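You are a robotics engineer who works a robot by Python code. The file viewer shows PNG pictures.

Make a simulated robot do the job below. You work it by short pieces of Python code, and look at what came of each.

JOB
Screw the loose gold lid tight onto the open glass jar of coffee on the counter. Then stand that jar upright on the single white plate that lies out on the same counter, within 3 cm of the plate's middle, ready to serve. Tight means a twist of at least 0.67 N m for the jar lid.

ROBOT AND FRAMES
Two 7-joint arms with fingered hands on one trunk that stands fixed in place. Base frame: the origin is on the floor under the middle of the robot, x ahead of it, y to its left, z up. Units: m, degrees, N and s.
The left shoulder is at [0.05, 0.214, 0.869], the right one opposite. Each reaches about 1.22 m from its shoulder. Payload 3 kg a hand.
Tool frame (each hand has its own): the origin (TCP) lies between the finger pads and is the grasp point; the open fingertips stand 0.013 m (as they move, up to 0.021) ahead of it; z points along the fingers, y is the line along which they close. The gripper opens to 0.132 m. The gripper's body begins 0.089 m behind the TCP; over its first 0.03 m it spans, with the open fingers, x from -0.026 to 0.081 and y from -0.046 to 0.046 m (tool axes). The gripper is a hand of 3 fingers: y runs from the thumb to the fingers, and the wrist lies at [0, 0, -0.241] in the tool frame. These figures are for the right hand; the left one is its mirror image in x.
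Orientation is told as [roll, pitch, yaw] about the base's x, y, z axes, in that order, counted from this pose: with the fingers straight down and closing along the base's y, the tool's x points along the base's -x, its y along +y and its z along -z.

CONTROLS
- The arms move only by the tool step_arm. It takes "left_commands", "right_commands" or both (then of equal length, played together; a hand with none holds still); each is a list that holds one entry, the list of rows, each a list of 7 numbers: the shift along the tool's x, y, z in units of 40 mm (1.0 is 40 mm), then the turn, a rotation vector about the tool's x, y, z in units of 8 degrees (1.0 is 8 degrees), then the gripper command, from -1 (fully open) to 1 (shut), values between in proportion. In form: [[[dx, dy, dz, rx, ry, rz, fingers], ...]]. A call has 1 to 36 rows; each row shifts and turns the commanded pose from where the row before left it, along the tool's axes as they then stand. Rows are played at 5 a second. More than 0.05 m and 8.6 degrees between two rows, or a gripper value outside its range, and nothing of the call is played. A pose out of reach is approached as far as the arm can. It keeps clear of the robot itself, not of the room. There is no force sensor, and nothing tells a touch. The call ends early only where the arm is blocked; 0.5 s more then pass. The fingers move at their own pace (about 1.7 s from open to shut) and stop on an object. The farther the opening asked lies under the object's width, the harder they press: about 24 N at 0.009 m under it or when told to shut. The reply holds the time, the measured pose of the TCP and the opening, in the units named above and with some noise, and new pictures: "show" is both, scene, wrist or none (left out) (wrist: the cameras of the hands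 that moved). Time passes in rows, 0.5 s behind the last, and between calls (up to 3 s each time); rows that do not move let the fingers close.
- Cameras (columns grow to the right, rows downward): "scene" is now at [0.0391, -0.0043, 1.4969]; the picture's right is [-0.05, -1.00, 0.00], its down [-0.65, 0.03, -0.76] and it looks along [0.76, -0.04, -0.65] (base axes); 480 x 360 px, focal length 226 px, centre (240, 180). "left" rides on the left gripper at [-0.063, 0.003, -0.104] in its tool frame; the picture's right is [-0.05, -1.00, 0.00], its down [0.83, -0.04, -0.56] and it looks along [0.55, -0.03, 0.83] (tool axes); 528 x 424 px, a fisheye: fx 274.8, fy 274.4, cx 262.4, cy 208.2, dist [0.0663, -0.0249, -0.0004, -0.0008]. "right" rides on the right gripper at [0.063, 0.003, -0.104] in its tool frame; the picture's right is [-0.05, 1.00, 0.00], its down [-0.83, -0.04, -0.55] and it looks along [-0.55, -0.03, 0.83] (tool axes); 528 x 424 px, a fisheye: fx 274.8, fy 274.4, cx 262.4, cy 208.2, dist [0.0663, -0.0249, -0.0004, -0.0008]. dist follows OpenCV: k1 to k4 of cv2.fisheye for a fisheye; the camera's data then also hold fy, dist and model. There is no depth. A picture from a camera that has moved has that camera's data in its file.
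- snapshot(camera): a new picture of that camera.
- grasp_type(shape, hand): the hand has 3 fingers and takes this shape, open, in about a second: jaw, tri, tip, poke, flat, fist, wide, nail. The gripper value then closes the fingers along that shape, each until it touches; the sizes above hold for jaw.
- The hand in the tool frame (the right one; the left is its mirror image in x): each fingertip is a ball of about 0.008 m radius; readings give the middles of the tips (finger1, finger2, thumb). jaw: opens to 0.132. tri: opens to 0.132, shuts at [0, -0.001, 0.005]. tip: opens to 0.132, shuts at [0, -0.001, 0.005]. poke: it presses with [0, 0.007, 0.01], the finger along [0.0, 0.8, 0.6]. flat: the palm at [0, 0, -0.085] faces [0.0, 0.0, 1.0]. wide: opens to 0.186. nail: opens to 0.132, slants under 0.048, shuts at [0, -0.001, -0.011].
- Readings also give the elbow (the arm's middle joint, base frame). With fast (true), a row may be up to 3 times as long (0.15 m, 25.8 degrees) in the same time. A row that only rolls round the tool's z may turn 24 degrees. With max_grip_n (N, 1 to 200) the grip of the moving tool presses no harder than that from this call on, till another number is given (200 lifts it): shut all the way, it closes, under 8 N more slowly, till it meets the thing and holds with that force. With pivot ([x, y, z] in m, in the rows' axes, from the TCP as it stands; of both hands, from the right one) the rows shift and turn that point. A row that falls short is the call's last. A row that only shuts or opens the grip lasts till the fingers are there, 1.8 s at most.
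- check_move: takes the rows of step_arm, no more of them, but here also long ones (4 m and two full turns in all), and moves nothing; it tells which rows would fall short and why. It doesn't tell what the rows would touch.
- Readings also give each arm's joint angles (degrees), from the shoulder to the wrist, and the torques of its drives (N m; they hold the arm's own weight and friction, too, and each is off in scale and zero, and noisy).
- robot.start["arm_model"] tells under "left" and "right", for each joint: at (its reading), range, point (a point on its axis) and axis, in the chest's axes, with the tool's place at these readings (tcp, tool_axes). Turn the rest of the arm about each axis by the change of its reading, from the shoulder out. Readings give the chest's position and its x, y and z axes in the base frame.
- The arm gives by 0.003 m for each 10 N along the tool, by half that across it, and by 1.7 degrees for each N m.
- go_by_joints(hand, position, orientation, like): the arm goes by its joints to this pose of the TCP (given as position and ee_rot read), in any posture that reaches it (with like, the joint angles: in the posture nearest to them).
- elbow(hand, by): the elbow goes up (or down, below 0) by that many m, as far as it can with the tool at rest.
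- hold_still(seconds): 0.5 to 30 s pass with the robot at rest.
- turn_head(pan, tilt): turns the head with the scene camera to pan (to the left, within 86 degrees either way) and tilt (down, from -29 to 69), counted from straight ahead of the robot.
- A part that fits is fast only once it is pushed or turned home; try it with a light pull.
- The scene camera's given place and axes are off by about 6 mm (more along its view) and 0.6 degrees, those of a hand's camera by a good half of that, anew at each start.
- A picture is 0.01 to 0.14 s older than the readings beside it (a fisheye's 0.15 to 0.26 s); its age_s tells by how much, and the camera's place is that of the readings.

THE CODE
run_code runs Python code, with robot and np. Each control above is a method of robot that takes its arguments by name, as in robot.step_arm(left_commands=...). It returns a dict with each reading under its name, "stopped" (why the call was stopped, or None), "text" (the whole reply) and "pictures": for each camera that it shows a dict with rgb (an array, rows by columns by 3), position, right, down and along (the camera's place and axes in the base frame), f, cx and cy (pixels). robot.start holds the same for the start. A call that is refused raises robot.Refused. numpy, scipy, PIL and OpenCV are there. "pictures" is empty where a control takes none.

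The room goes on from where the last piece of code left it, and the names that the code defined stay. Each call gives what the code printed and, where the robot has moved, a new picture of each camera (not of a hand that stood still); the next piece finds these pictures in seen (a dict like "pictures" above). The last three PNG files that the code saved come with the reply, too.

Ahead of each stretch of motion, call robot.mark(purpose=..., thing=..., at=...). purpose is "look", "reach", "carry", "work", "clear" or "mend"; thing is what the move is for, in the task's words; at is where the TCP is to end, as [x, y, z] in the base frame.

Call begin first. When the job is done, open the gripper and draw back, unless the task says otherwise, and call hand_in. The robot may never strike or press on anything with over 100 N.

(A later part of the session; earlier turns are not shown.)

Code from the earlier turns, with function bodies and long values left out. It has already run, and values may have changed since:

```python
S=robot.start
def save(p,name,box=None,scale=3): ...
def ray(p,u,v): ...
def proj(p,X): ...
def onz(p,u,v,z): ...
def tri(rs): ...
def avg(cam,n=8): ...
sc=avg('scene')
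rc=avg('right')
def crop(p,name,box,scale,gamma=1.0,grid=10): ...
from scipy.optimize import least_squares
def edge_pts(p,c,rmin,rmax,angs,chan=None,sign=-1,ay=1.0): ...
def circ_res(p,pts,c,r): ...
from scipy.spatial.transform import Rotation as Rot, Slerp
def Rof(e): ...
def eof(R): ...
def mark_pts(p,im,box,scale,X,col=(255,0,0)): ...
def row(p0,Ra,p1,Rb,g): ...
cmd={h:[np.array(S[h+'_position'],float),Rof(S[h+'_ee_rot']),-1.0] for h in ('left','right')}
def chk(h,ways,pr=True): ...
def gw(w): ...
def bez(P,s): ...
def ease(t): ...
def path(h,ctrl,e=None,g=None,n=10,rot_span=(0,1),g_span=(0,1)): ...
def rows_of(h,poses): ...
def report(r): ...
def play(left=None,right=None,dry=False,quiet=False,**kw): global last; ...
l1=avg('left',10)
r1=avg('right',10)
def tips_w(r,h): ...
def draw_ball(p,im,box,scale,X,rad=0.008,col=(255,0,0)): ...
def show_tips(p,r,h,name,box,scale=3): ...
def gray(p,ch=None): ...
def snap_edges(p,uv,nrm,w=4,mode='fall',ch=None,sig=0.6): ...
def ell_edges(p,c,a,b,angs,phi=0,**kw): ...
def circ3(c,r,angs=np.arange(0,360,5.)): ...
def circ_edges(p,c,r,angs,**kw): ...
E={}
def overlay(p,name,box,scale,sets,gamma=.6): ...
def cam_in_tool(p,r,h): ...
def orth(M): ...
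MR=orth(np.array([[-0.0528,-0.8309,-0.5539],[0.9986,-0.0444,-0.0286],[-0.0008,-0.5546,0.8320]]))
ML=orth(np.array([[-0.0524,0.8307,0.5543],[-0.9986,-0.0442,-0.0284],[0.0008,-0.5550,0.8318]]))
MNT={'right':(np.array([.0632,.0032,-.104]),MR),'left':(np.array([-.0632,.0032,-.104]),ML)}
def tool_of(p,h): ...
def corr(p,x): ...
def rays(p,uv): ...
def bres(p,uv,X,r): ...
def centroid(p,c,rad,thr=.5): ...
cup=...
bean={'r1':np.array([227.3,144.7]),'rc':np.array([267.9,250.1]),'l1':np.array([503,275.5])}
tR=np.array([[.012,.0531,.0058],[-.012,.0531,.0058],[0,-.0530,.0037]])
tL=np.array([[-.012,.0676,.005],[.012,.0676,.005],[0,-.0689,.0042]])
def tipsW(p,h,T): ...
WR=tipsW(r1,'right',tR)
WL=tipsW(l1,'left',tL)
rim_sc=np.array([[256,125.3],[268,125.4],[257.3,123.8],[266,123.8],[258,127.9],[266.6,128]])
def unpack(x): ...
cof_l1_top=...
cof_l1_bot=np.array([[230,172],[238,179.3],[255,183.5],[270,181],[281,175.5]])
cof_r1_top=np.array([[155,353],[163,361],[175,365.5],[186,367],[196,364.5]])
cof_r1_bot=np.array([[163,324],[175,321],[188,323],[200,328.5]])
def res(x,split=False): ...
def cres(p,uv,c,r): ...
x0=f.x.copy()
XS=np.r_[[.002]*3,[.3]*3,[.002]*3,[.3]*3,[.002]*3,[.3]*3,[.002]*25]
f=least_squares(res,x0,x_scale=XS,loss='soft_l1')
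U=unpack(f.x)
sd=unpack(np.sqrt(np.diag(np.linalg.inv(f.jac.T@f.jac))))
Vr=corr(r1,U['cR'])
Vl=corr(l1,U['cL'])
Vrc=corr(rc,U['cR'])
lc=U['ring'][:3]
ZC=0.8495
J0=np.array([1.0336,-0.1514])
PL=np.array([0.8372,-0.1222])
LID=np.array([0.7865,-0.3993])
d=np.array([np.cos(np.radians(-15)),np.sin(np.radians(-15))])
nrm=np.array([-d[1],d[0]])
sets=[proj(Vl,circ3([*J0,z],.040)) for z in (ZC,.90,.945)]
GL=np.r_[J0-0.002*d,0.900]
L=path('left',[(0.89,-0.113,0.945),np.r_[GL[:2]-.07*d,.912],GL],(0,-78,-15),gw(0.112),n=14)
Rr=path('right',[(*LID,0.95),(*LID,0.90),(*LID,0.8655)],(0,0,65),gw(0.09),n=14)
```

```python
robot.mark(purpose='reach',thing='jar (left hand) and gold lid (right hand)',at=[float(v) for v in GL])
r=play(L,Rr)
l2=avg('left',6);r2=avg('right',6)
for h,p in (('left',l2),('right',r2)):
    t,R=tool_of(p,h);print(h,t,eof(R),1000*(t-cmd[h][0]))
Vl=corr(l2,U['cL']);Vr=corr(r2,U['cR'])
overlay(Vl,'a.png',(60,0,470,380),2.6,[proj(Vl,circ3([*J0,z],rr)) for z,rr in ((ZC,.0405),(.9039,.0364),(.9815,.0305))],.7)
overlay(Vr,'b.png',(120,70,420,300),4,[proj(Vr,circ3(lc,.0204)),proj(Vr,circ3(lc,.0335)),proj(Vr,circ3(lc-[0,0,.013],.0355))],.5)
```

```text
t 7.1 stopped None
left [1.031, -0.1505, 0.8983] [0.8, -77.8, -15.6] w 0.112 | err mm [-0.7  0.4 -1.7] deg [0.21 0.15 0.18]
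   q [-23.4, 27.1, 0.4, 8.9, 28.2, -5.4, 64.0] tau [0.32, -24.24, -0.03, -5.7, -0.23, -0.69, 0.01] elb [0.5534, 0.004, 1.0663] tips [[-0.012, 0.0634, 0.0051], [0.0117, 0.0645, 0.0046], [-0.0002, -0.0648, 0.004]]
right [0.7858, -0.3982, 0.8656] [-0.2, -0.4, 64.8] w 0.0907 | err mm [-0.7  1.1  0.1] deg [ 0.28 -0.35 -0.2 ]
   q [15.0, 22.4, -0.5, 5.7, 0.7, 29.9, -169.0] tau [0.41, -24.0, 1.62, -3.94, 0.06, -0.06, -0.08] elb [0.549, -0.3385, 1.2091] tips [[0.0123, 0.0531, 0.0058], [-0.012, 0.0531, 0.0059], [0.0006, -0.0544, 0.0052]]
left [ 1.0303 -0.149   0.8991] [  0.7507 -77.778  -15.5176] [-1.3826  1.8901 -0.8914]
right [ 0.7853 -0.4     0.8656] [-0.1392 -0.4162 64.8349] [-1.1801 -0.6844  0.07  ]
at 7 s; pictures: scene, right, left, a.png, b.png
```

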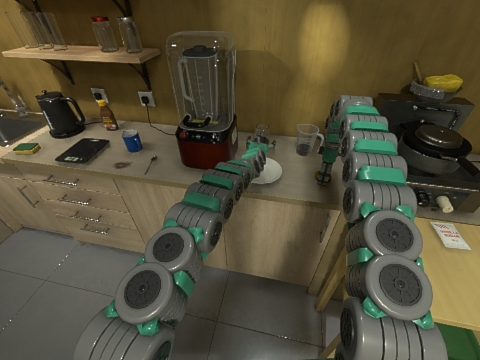

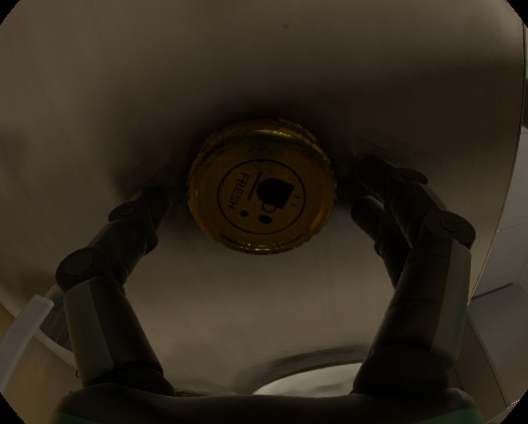

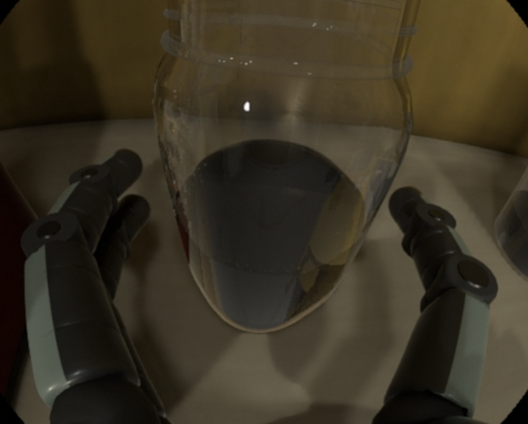

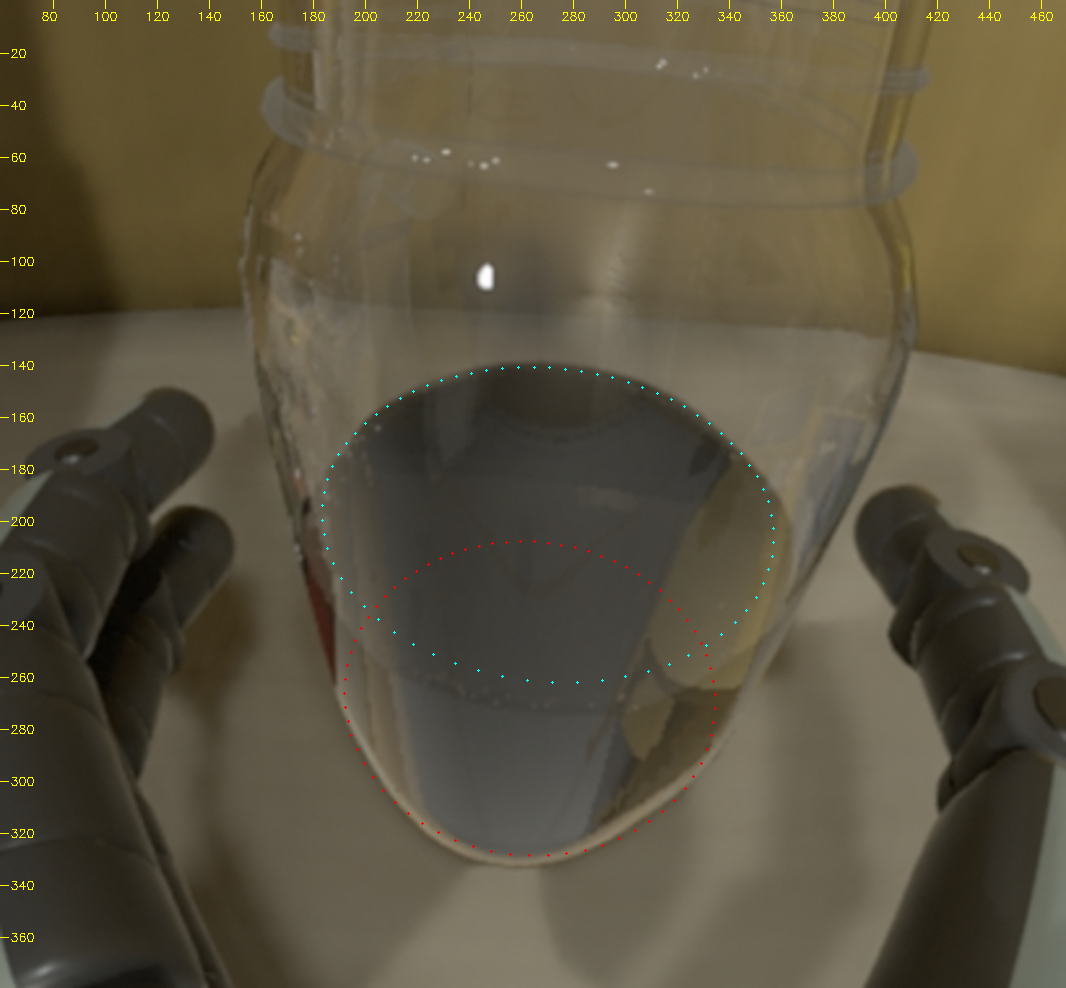

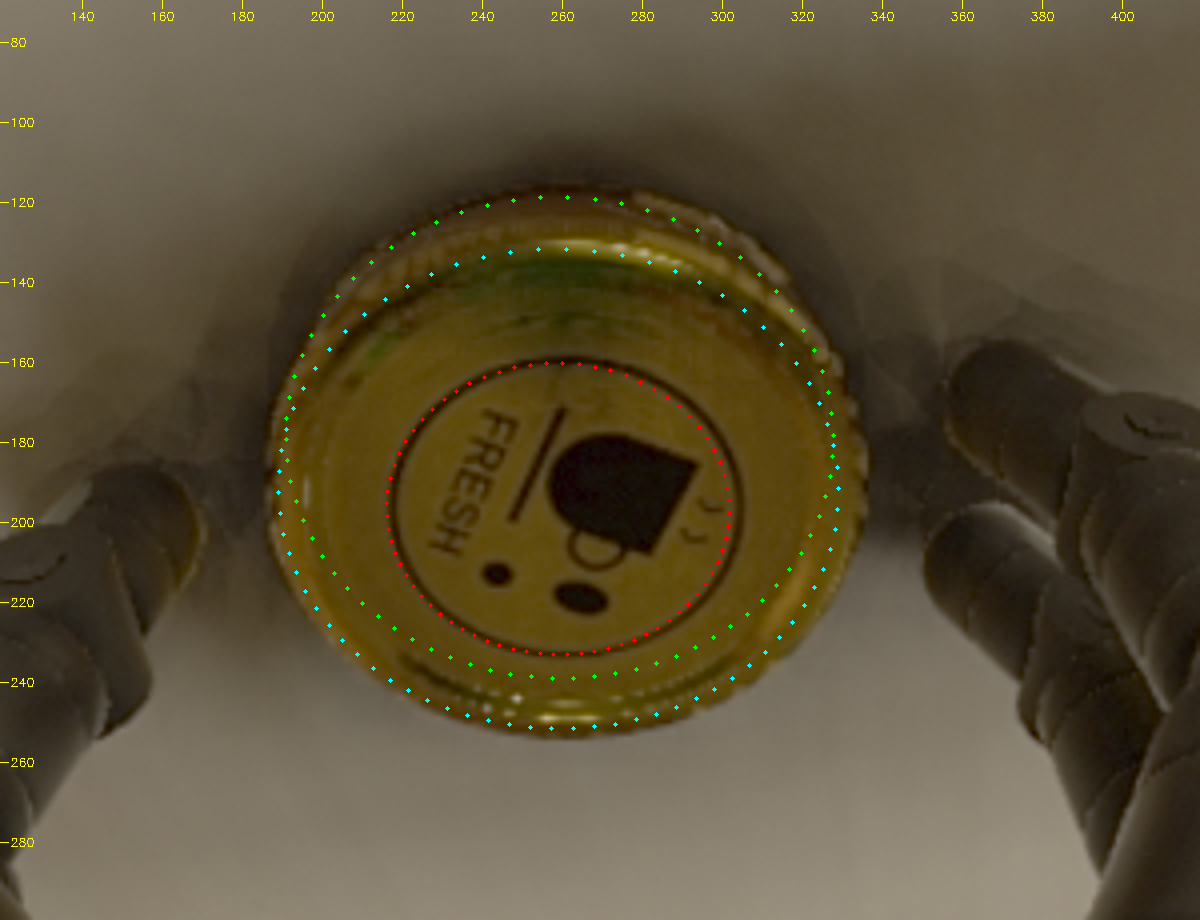

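```python
E['ring_r2']=ell_edges(r2,(261.3,196),44,37.3,np.arange(0,360,12.),w=3,mode='dark')
E['cof_l2']=circ_edges(Vl,[*J0,.9025],.0375,np.arange(-100,70,10.),w=5,mode='rise')
cof_l2_front=np.array([[220,262.5],[240,267.5],[262,271.5],[285,273],[305,272]])
cof_l2_bot=np.array([[222,312],[240,324.5],[260,328.5],[280,325],[300,316]])
cup['r2']=centroid(r2,(275,193),22);bean['r2']=centroid(r2,(264.7,218.8),8.5)
print(cup['r2'],bean['r2'])
cup2=cup.pop('r2');bean2=bean.pop('r2')
def res2(x,split=False):
    o=res(x[:43],True);u=unpack(x);V2=corr(r2,u['cR']);W2=corr(l2,u['cL']);c=u['cof']
    o['ring2']=cres(V2,E['ring_r2'],u['ring'][:3],u['ring'][3])/1.2
    o['bean2']=(proj(V2,np.r_[u['bean'],u['ring'][2]])[0]-bean2)/.8
    o['cof2']=np.r_[cres(W2,E['cof_l2'],c[:3],c[4])/2,cres(W2,cof_l2_front,c[:3],c[4])/2]
    return o if split else np.concatenate(list(o.values()))
f2=least_squares(res2,f.x,x_scale=XS,loss='soft_l1')
U2=unpack(f2.x);sd=unpack(np.sqrt(np.diag(np.linalg.inv(f2.jac.T@f2.jac))))
for k in U2:print(k,U2[k],'+-',sd[k])
print({k:round(float(np.sqrt(np.mean(v**2))),2) for k,v in res2(f2.x,True).items()})
Vl=corr(l2,U2['cL']);Vr=corr(r2,U2['cR']);lc=U2['ring'][:3];c=U2['cof']
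for h,p,X in (('left',l2,np.r_[c[:2],.8995]),('right',r2,lc)):
    t,R=tool_of(p,h);print(h,'thing in tool',R.T@(X-t))
overlay(Vl,'a.png',(120,0,440,360),3,[proj(Vl,circ3([*c[:2],z],rr)) for z,rr in ((ZC+.003,.0405),(c[2],c[4]),(.94,.0405),(.962,.034))]+[E['cof_l2']],.7)
overlay(Vr,'b.png',(170,100,350,270),6,[proj(Vr,circ3(lc,U2['ring'][3])),proj(Vr,circ3(lc,.0345)),proj(Vr,circ3(lc-[0,0,.013],.0365))],.5)
```

```text
[273.8462 192.4711] [264.9309 218.564 ]
cR [ 0.0003 -0.0016 -0.0047  0.1454  0.1528  0.0627] +- [0.0005 0.0006 0.0009 0.084  0.1006 0.142 ]
cL [-0.0024 -0.0037  0.0072 -0.5222  0.1488 -0.1965] +- [0.0006 0.0006 0.0009 0.1784 0.1749 0.1328]
cS [-0.0009  0.001  -0.0036 -0.4251 -0.3778  0.2357] +- [0.0036 0.0036 0.0059 0.214  0.2135 0.3893]
plate [ 0.8371 -0.1222  0.869   0.0998] +- [0.0008 0.0006 0.0009 0.0004]
ring [ 0.7859 -0.3991  0.8623  0.0205] +- [0.0004 0.0005 0.0009 0.0002]
cup [ 0.7792 -0.3999] +- [0.0006 0.0006]
bean [ 0.7897 -0.3883] +- [0.0005 0.0006]
rim [ 1.0314 -0.1512  0.9809  0.0301] +- [0.0018 0.0008 0.0012 0.0004]
tip 0.008074324589220817 +- 0.0002946098995087498
htip [ 0.9291 -0.4115  0.8915] +- [0.0024 0.0025 0.0023]
cof [ 1.0314 -0.151   0.9041  0.8584  0.0379] +- [0.0015 0.0007 0.0014 0.0016 0.0007]
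{'plr1': 0.27, 'plrc': 0.22, 'pll1': 0.41, 'plsc': 0.1, 'ring': 0.38, 'cupr1': 0.17, 'cuprc': 0.35, 'cupl1': 0.42, 'cupsc': 0.52, 'beanr1': 0.36, 'beanrc': 0.2, 'beanl1': 0.3, 'rim': 0.37, 'rims': 0.16, 'tR0': 0.6, 'tL0': 0.36, 'tR1': 0.23, 'tL1': 0.14, 'tR2': 0.41, 'tL2': 0.2, 'hsc': 0.16, 'hrc': 0.28, 'hl1': 0.23, 'cof': 0.66, 'axis': 0.09, 'pr': 0.92, 'ring2': 0.25, 'bean2': 0.47, 'cof2': 0.96}
left thing in tool [-0.0007 -0.0017  0.0015]
right thing in tool [-0.001  -0.0001  0.0033]
at 7 s; pictures: a.png, b.png
```

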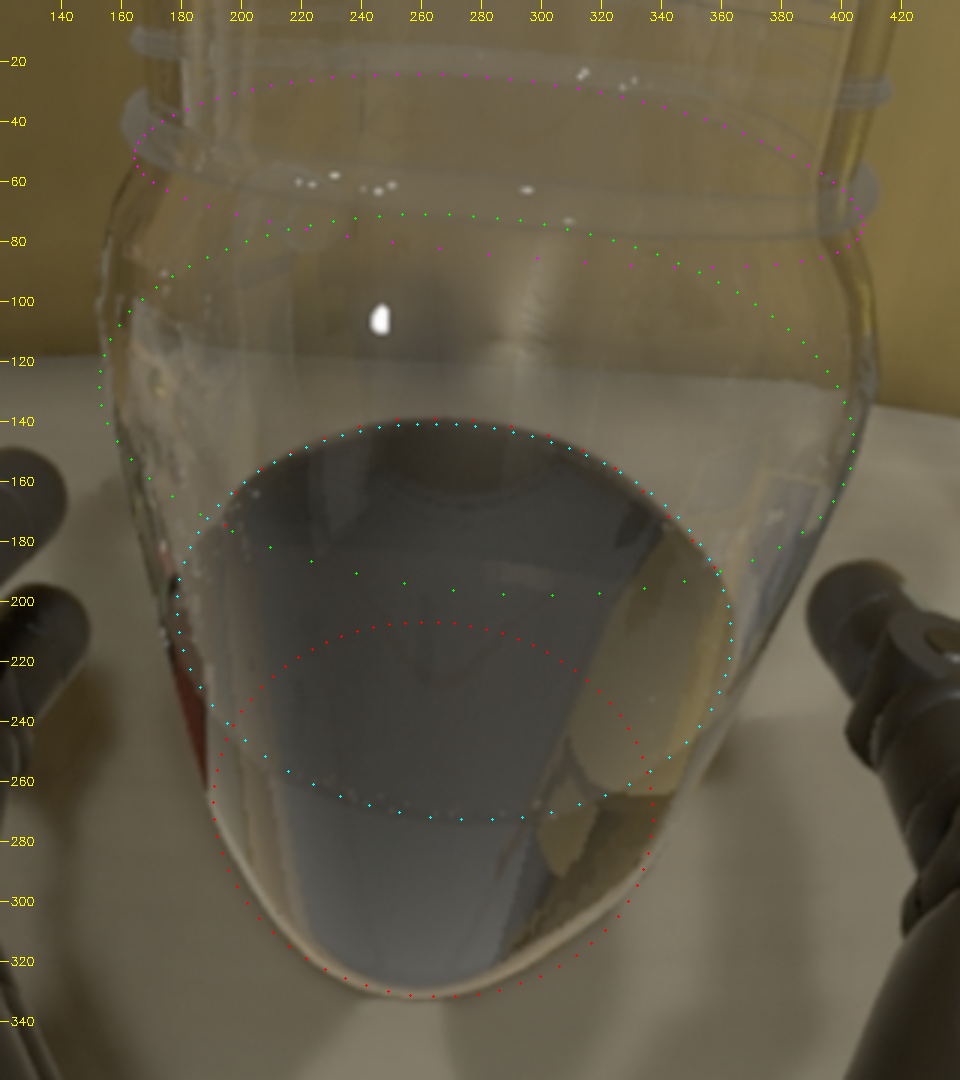

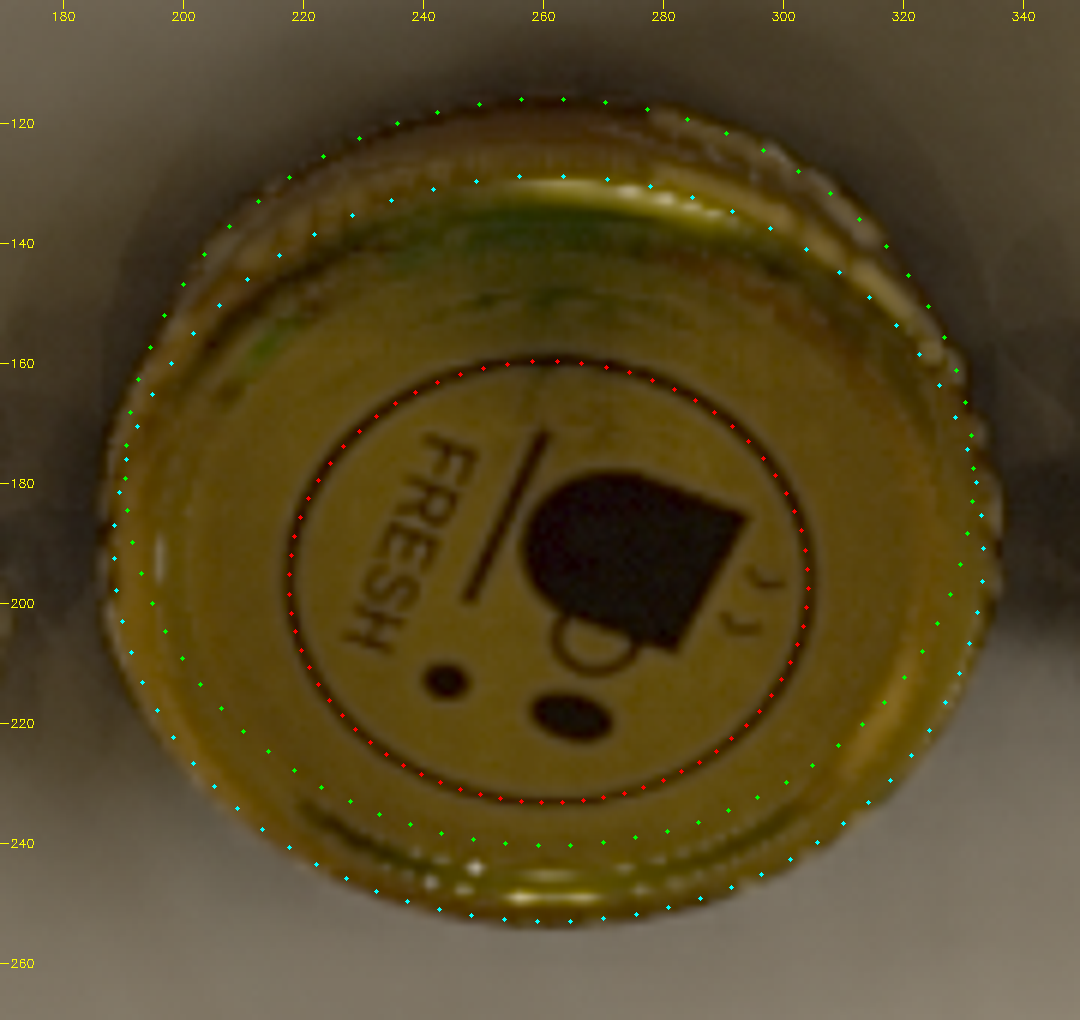

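```python
U=U2
pL,RL,gL=cmd['left'];pR,RR,gR=cmd['right']
pL2=pL+RL@np.array([0,-0.0012,0]);pR2=pR+RR@np.array([-0.001,0,0.0025])
TILT=Rot.from_rotvec(np.radians([-0.28,0.33,0])).as_matrix()
RR2=TILT@RR
robot.mark(purpose='reach',thing='jar (left hand) and gold lid (right hand)',at=[float(v) for v in pR2])
r=play([(pL2,RL,gw(0.10)),(pL2,RL,gw(0.088)),(pL2,RL,1.0),(pL2,RL,1.0)],[(pR2,RR2,gR),(pR2,RR2,gw(0.08)),(pR2,RR2,1.0),(pR2,RR2,1.0)])
l3=avg('left',6);r3=avg('right',6)
for h,p in (('left',l3),('right',r3)):
    t,R=tool_of(p,h);print(h,t,eof(R),1000*(t-cmd[h][0]))
crop(r3,'b.png',(120,70,420,300),4,.5,20);crop(l3,'a.png',(60,0,470,380),2.6,.7,20)
```

```text
t 9.1 stopped None
left [1.0319, -0.1522, 0.8996] [0.7, -77.8, -15.5] w 0.072 | err mm [ 0.5 -0.2 -0.4] deg [0.19 0.15 0.18]
   q [-23.9, 27.2, 0.7, 8.7, 28.5, -5.3, 63.6] tau [-2.13, -24.5, -2.86, -5.05, -0.28, 0.12, -0.05] elb [0.5489, 0.0004, 1.0623] tips [[-0.0131, 0.0438, 0.0047], [0.0122, 0.0443, 0.0052], [-0.0001, -0.0443, 0.0045]]
right [0.7868, -0.3981, 0.8631] [0.4, 0.2, 64.8] w 0.0631 | err mm [-0.1  0.3  0.1] deg [ 0.27  0.12 -0.2 ]
   q [15.0, 22.7, -0.7, 5.3, 0.3, 30.4, -168.5] tau [0.67, -19.81, 1.78, -2.46, -0.1, -0.52, -0.03] elb [0.552, -0.3386, 1.2084] tips [[0.0123, 0.0416, 0.005], [-0.0125, 0.0419, 0.0059], [-0.0002, -0.0398, 0.0044]]
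left [ 1.0308 -0.1513  0.8989] [  1.6719 -77.8127 -16.2957] [-0.5915  0.7899 -1.1413]
right [ 0.7859 -0.397   0.8639] [ 0.2818  0.2743 64.9031] [-0.9932  1.4352  0.8841]
at 9 s; pictures: scene, right, left, b.png, a.png
```

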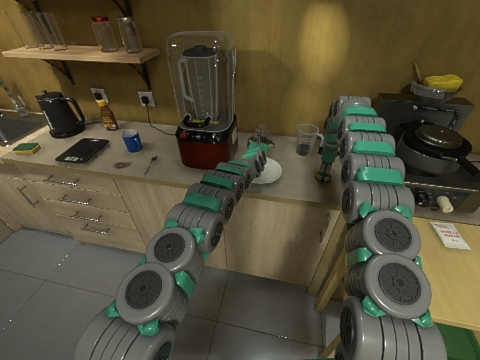

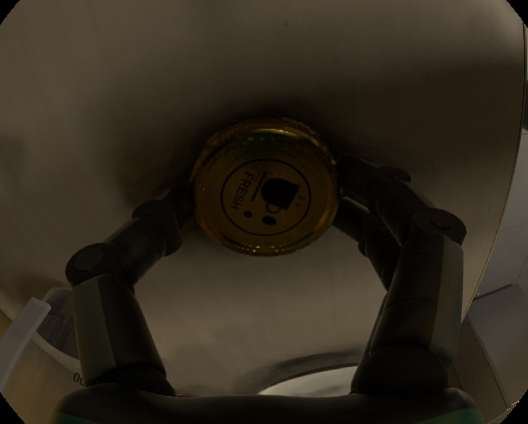

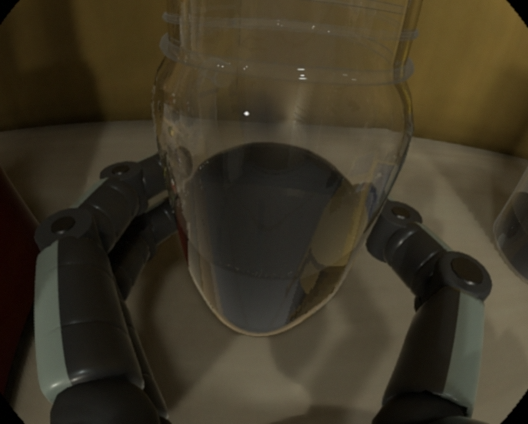

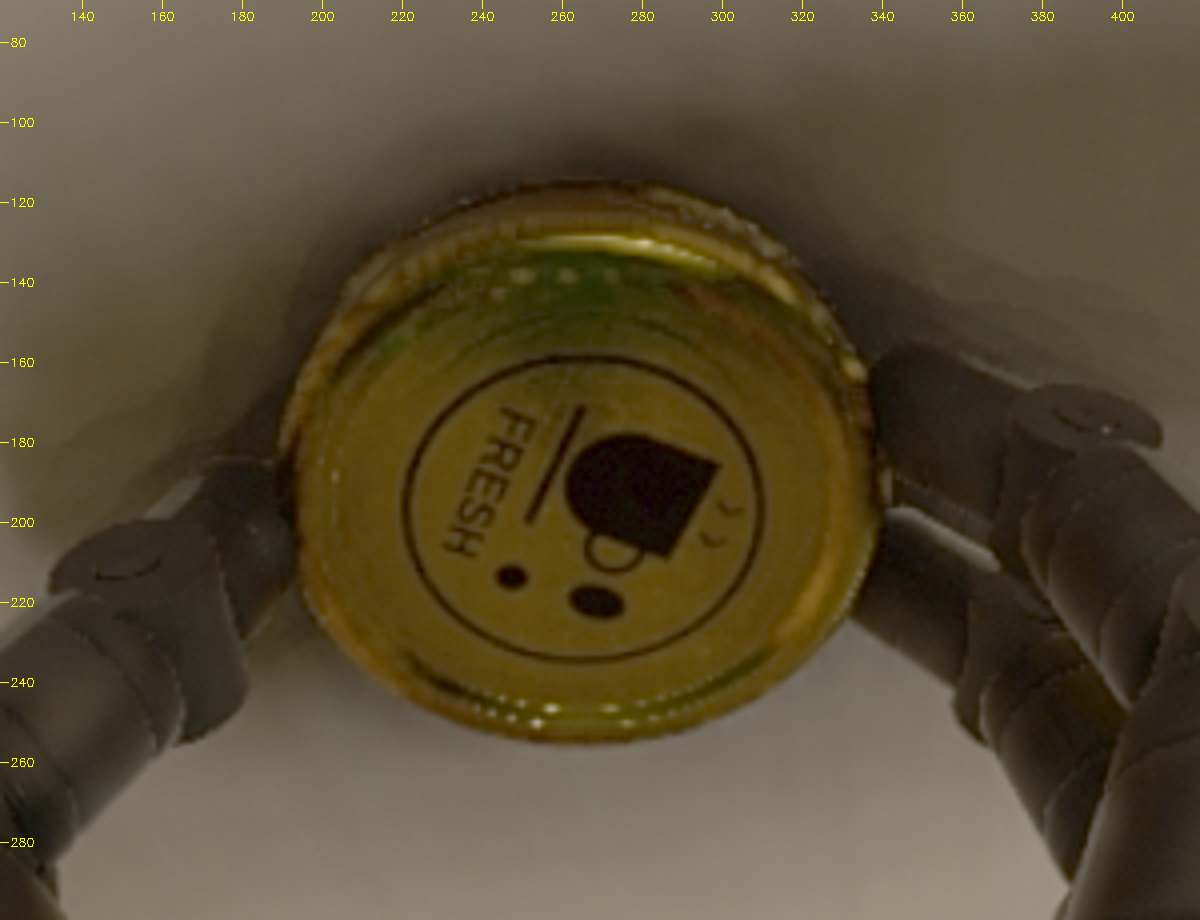

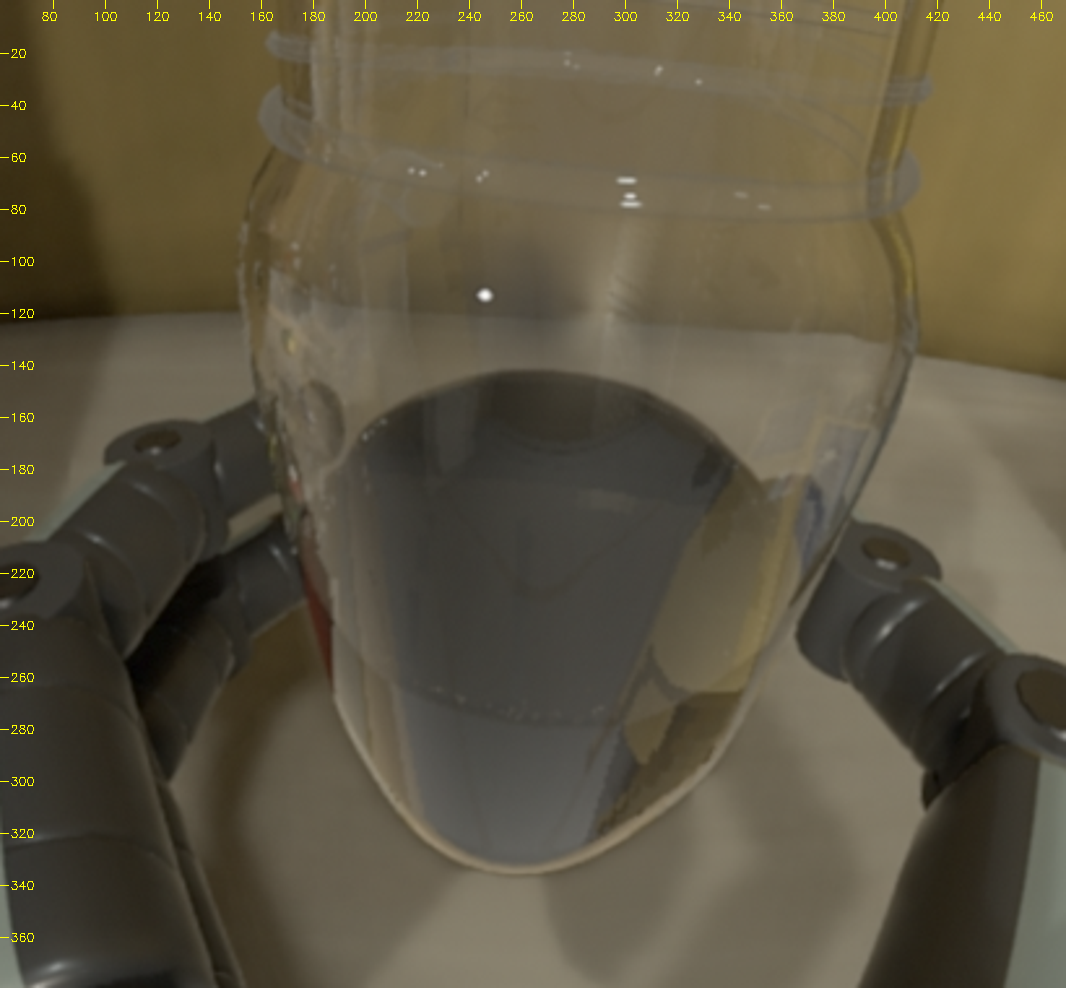

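```python
W=np.array([0.735,-0.305])
pL=cmd['left'][0];pR=cmd['right'][0]
L=path('left',[pL+[0,0,.07],(0.96,-0.175,0.965),(0.78,-0.28,0.965),(*W,0.95),(*W,0.8995)],(0,-78,-36),n=24,rot_span=(0.1,0.9))
for p,R,g in L[::2]: print(p,round(np.linalg.norm(p[:2]-PL)-0.14,3),round(p[2]-0.9-0.02,3))
Rr=path('right',[pR+[0,0,.09],(0.76,-0.41,1.015),(0.715,-0.408,1.018)],TILT@Rof((0,0,66)),n=16)
play(L,Rr,dry=True)
```

```text
[ 1.0313 -0.152   0.9015] 0.056 -0.019
[ 1.0303 -0.1524  0.9123] 0.055 -0.008
[ 1.0235 -0.155   0.929 ] 0.049 0.009
[ 1.0031 -0.1638  0.9451] 0.031 0.025
[ 0.9634 -0.1825  0.9558] -0.0 0.036
[ 0.9065 -0.2113  0.9598] -0.027 0.04
[ 0.844  -0.2445  0.9574] -0.017 0.037
[ 0.7909 -0.2736  0.9493] 0.018 0.029
[ 0.7567 -0.2928  0.9368] 0.049 0.017
[ 0.7406 -0.3018  0.922 ] 0.064 0.002
[ 0.7357 -0.3046  0.9086] 0.069 -0.011
[ 0.735  -0.305   0.9006] 0.069 -0.019
left_commands 24 max step 0.03564861292544901 1.7104024706431844
right_commands 24 max step 0.019343660670903037 0.09754516100806204
every row is in reach
left fingertips at the last pose, as now bent (base frame): [[0.766, -0.274, 0.91], [0.762, -0.271, 0.887], [0.711, -0.344, 0.899]]
right fingertips at the last pose, as now bent (base frame): [[0.672, -0.401, 1.014], [0.682, -0.38, 1.014], [0.751, -0.423, 1.015]]
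at 9 s; pictures: scene
```

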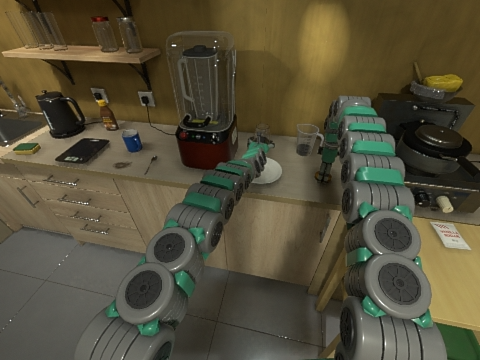

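```python
robot.mark(purpose='carry',thing='jar to the free counter, gold lid toward the jar',at=[float(W[0]),float(W[1]),0.8995])
r=play(L,Rr)
l4=avg('left',8);r4=avg('right',10)
for h,p in (('left',l4),('right',r4)):
    t,R=tool_of(p,h);print(h,t,eof(R),1000*(t-cmd[h][0]))
crop(r4,'b.png',(150,90,420,410),3.6,.55,20);crop(l4,'a.png',(60,0,470,380),2.6,.7,20)
```

```text
t 14.2 stopped None
left [0.7354, -0.3062, 0.9018] [0.6, -77.9, -36.6] w 0.0716 | err mm [ 0.4 -1.2  2.3] deg [ 0.16  0.01 -0.01]
   q [-22.7, 17.0, -20.3, 24.9, 17.1, -16.4, 107.2] tau [0.65, -25.76, 4.41, -6.91, 0.7, -3.14, -0.01] elb [0.3595, -0.0974, 1.1578] tips [[-0.0122, 0.0429, 0.006], [0.0123, 0.0431, 0.005], [-0.0002, -0.0466, 0.0043]]
right [0.715, -0.4081, 1.0188] [0.0, 0.4, 65.9] w 0.0629 | err mm [ 0.  -0.1  0.8] deg [-0.09 -0.17 -0.1 ]
   q [17.0, 16.8, -0.6, 7.5, 0.5, 33.4, -171.9] tau [0.42, -22.07, 1.69, -4.07, 0.04, -0.05, -0.06] elb [0.4796, -0.3381, 1.3317] tips [[0.0123, 0.0416, 0.005], [-0.0125, 0.0419, 0.0059], [-0.0002, -0.0398, 0.0044]]
left [ 0.7347 -0.3053  0.9009] [  0.5994 -77.8135 -36.7719] [-0.2997 -0.2761  1.3645]
right [ 0.7155 -0.408   1.0186] [ 0.1556  0.2354 65.8983] [0.4967 0.0084 0.6329]
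at 14 s; pictures: scene, right, left, b.png, a.png
```

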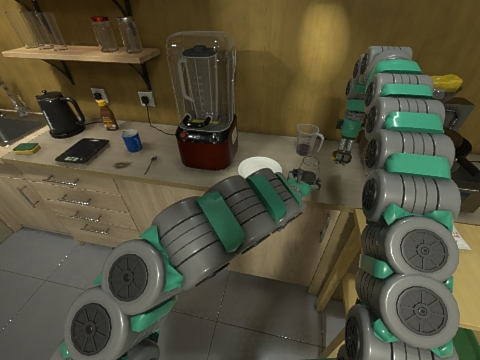

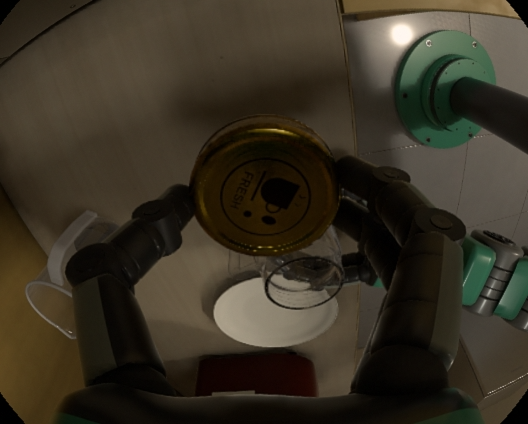

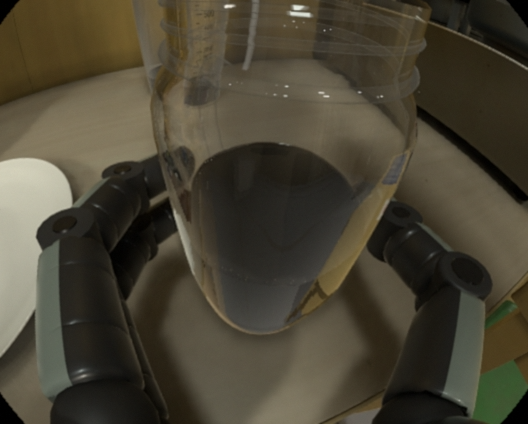

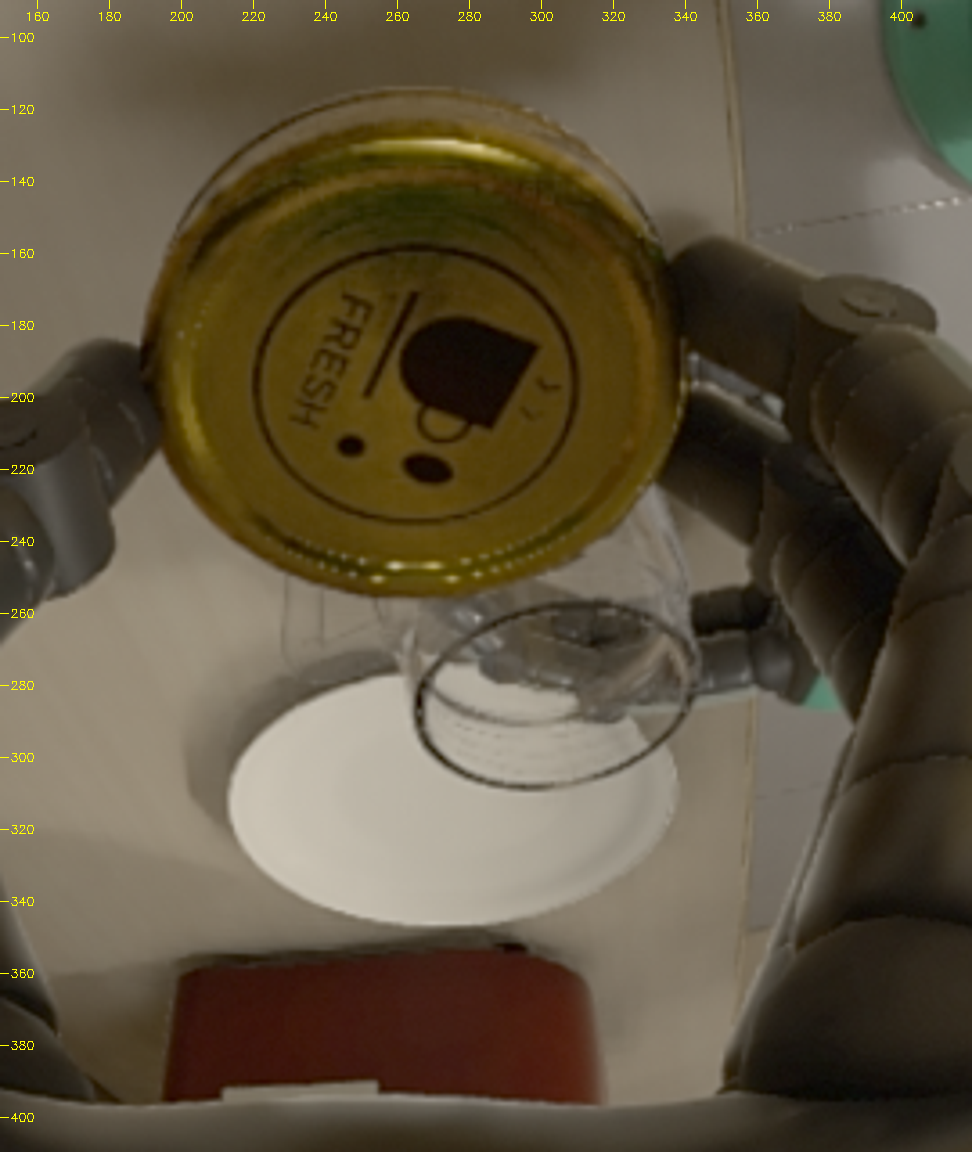

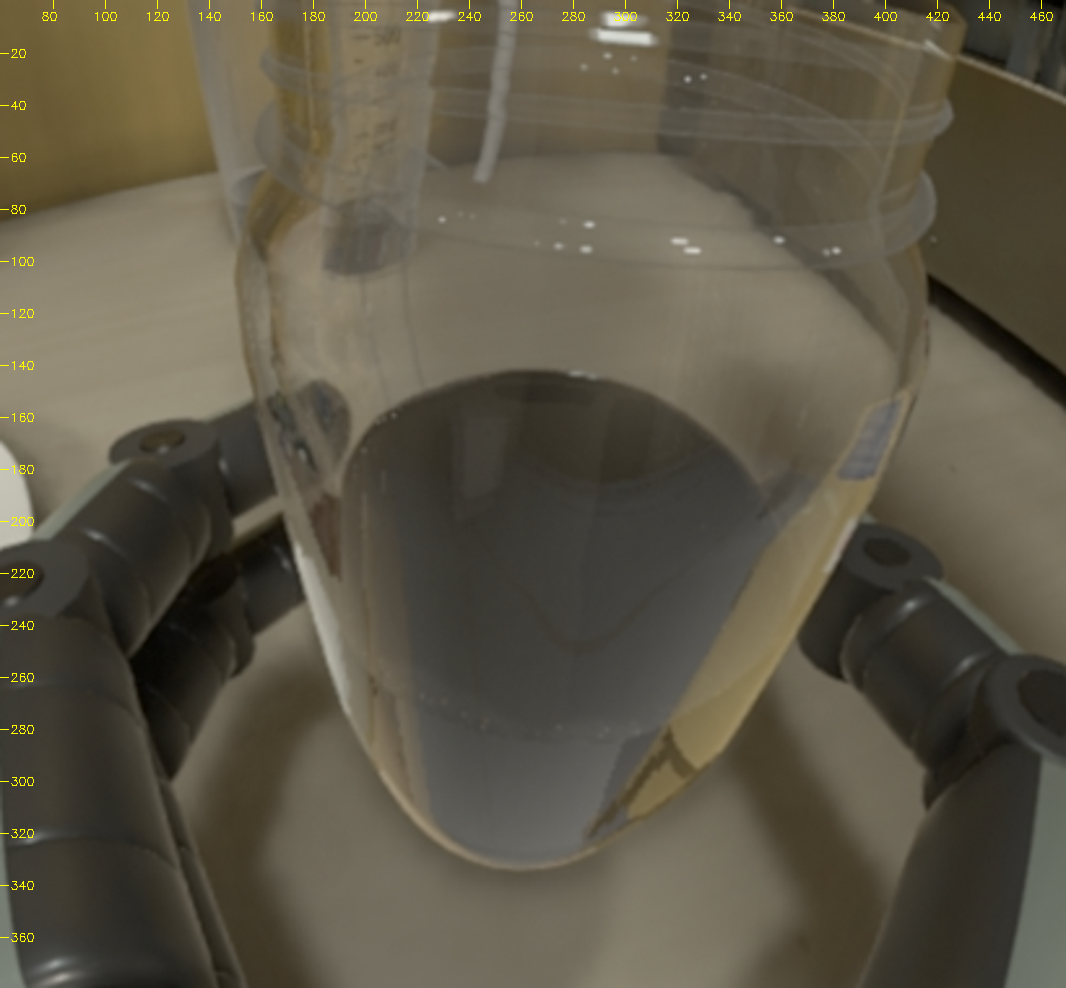

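```python
s4=avg('scene',10)
V4=corr(r4,U['cR']);W4=corr(l4,U['cL']);W3=corr(l3,U['cL']);W2=corr(l2,U['cL']);S4=corr(s4,U['cS'])
E['rim_r4']=ell_edges(r4,(304,282.7),38.5,25,np.r_[np.arange(10,360,10.)],phi=-0.17,w=3,mode='dark')
def basis(n):
    n=np.array(n,float)/np.linalg.norm(n);a=np.cross([0,1,0],n);a/=np.linalg.norm(a);return a,np.cross(n,a),n
def circn(c,r,n,angs=np.arange(0,361,3.)):
    a,b,n=basis(n);t=np.radians(angs);return np.array(c)+r*(np.outer(np.cos(t),a)+np.outer(np.sin(t),b))
def pres(Q,uv):
    uv=np.atleast_2d(uv);A=Q[:-1];D=Q[1:]-A
    t=np.clip(((uv[:,None]-A)*D).sum(2)/(D*D).sum(1),0,1);R_=uv[:,None]-(A+t[...,None]*D);d=np.linalg.norm(R_,axis=2);i=d.argmin(1);k=np.arange(len(uv))
    return (D[i,0]*R_[k,i,1]-D[i,1]*R_[k,i,0])/np.linalg.norm(D[i],axis=1)
def fitrim(V,uv,c0,r=0.0301):
    g=least_squares(lambda q:pres(proj(V,circn(q[:3],r,[q[3],q[4],1])),uv),np.r_[c0,0,0],x_scale=[.001]*3+[.02]*2,loss='soft_l1',f_scale=.3)
    return g
g=fitrim(V4,E['rim_r4'],[*W,.981]);print(g.x,np.degrees(np.arctan(g.x[3:])),np.std(g.fun),np.sqrt(np.diag(np.linalg.inv(g.jac.T@g.jac)))*.3)
E['ring_r4']=ell_edges(r4,(265.3,196.3),44.5,38,np.arange(0,360,12.),w=3,mode='dark')
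g2=fitrim(V4,E['ring_r4'],[.715,-.408,1.017],U['ring'][3]);print('lid',g2.x,np.degrees(np.arctan(g2.x[3:])),np.std(g2.fun))
t,R=tool_of(r4,'right');print('lid in tool',R.T@(g2.x[:3]-t),R.T@basis([*g2.x[3:],1])[2])
overlay(V4,'a.png',(240,220,380,330),8,[E['rim_r4'],proj(V4,circn(g.x[:3],.0301,[*g.x[3:],1]))])
overlay(W4,'b.png',(130,0,450,130),4,[proj(W4,circn(g.x[:3],.0301,[*g.x[3:],1]))],.8)
overlay(S4,'c.png',(280,135,365,210),12,[proj(S4,circn(g.x[:3],.0301,[*g.x[3:],1],np.arange(0,360,30.)))],.8)
```

```text
[ 0.7296 -0.3073  0.9866 -0.0374  0.0315] [-2.1411  1.8025] 0.3425864403634458 [0.0002 0.0006 0.0005 0.0053 0.0053]
lid [ 0.7136 -0.4078  1.0182  0.0038  0.0003] [0.2159 0.0173] 0.2328867272888131
lid in tool [0.0006 0.0018 0.0004] [ 0.0023 -0.0006 -1.    ]
at 14 s; pictures: a.png, b.png, c.png
```

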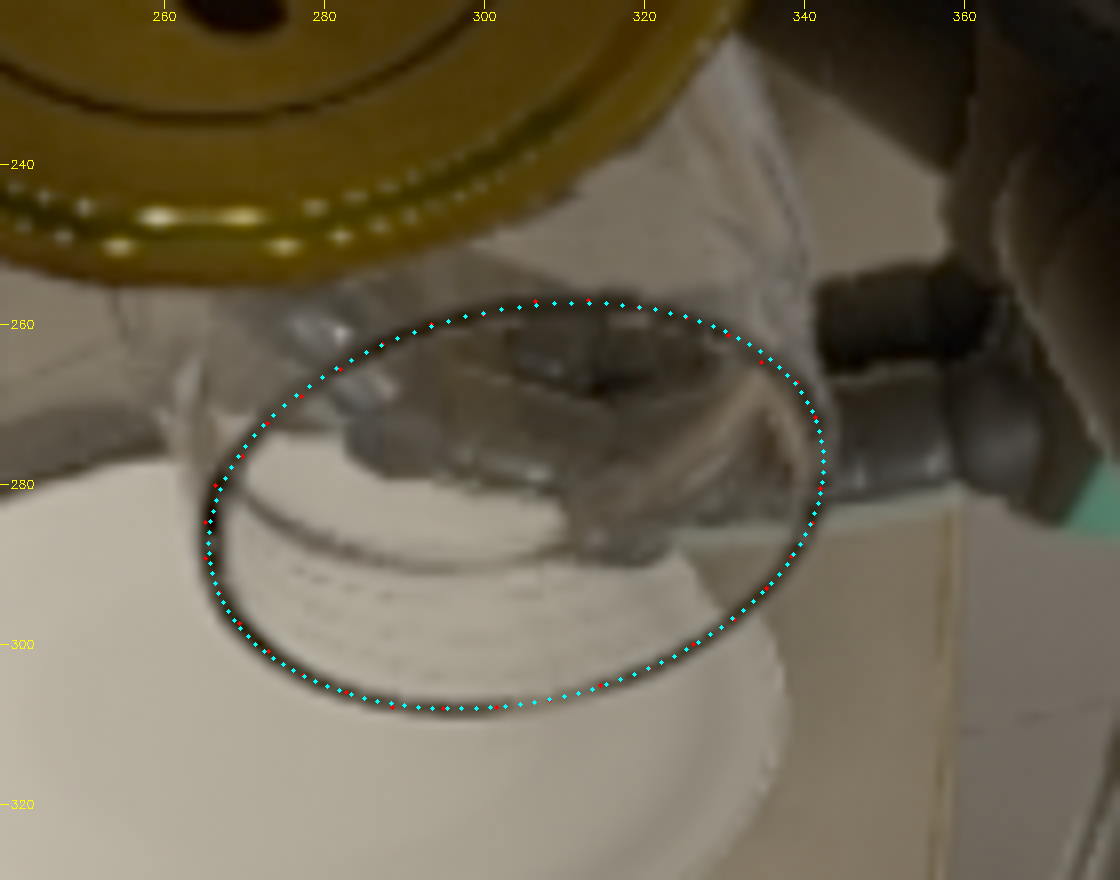

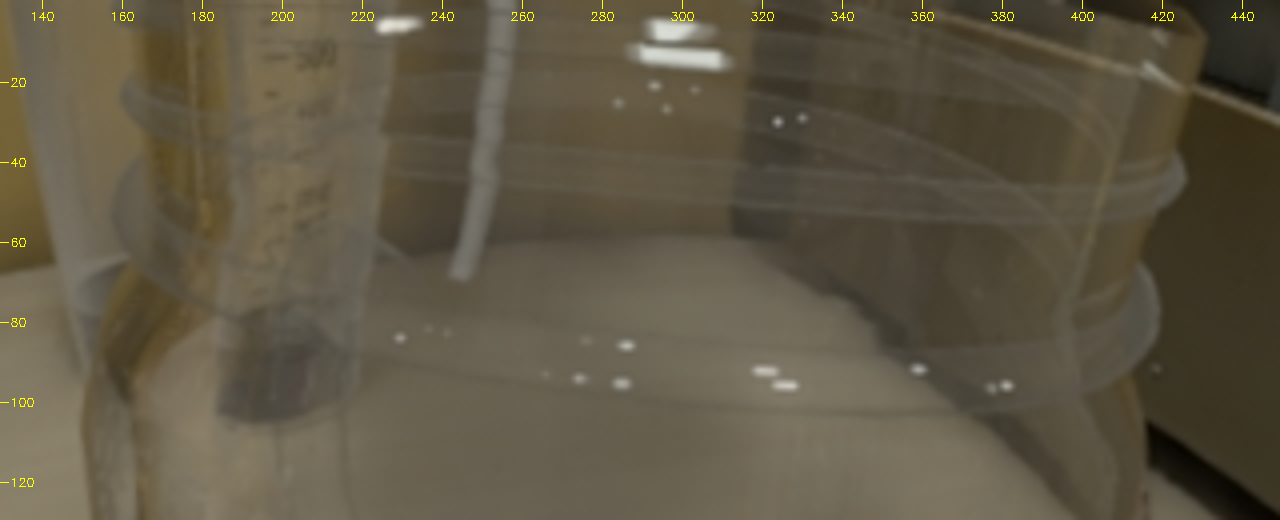

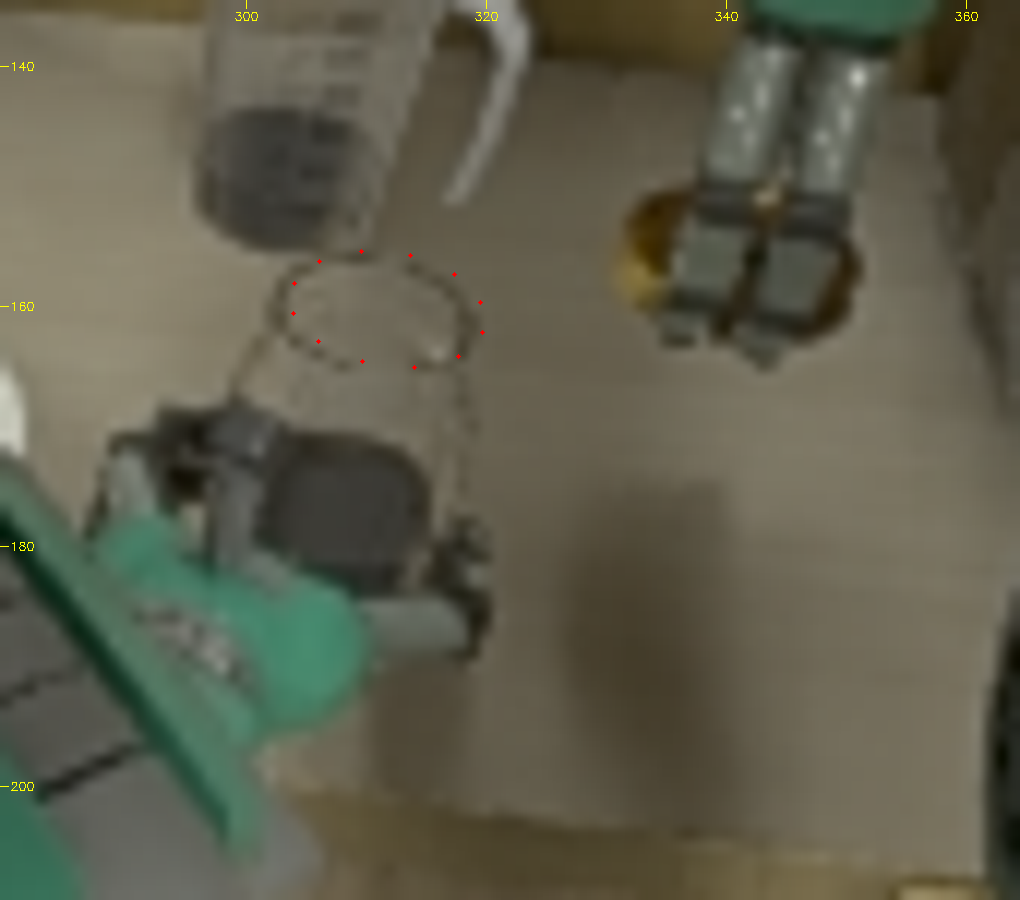

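```python
robot.mark(purpose='carry',thing='jar, set flat on the counter',at=[float(W[0]),float(W[1]),0.8965])
L=path('left',[(*W,0.8968)],(0,-76,-36),n=4)
r=play(L,None)
l5=avg('left',8);r5=avg('right',10)
for h,p in (('left',l5),('right',r5)):
    t,R=tool_of(p,h);print(h,t,eof(R),1000*(t-cmd[h][0]))
V5=corr(r5,U['cR']);W5=corr(l5,U['cL'])
def circn_edges(p,V,c,rr,n,angs,**kw):
    uv=proj(V,circn(c,rr,n,angs));uv2=proj(V,circn(c,rr,n,angs+.5));tn=uv2-uv;nn=np.c_[tn[:,1],-tn[:,0]];nn/=np.linalg.norm(nn,axis=1)[:,None]
    s=np.sign(np.sum(nn*(uv-proj(V,np.array(c))),1));return snap_edges(p,uv,nn*s[:,None],**kw)
crop(r5,'a.png',(240,220,380,330),8,.6);crop(l5,'b.png',(60,0,470,380),2.6,.7,20)
```

```text
t 15.3 stopped None
left [0.7342, -0.305, 0.9008] [0.0, -76.0, -36.2] w 0.0715 | err mm [-0.8  0.   4. ] deg [ 0.   0.  -0.2]
   q [-22.6, 16.7, -20.2, 24.7, 15.6, -15.4, 108.0] tau [1.21, -6.27, 3.12, 8.04, 0.5, 3.74, 0.02] elb [0.3647, -0.095, 1.1641] tips [[-0.0122, 0.0429, 0.006], [0.0123, 0.0431, 0.005], [-0.0002, -0.0466, 0.0043]]
right [0.7149, -0.4082, 1.0189] [0.0, 0.4, 65.9] w 0.0629 | err mm [-0.1 -0.2  0.9] deg [-0.09 -0.17 -0.1 ]
   q [17.0, 16.8, -0.6, 7.5, 0.5, 33.4, -171.9] tau [0.57, -22.11, 2.07, -4.35, 0.04, 0.03, -0.12] elb [0.4796, -0.3381, 1.3317] tips [[0.0123, 0.0416, 0.005], [-0.0125, 0.0419, 0.0059], [-0.0002, -0.0398, 0.0044]]
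left [ 0.735  -0.3059  0.8995] [ -0.2574 -75.8855 -35.9741] [-0.0144 -0.853   2.6503]
right [ 0.7154 -0.4081  1.0187] [ 0.1549  0.2292 65.8965] [ 0.4041 -0.0827  0.7397]
at 15 s; pictures: scene, a.png, b.png
```

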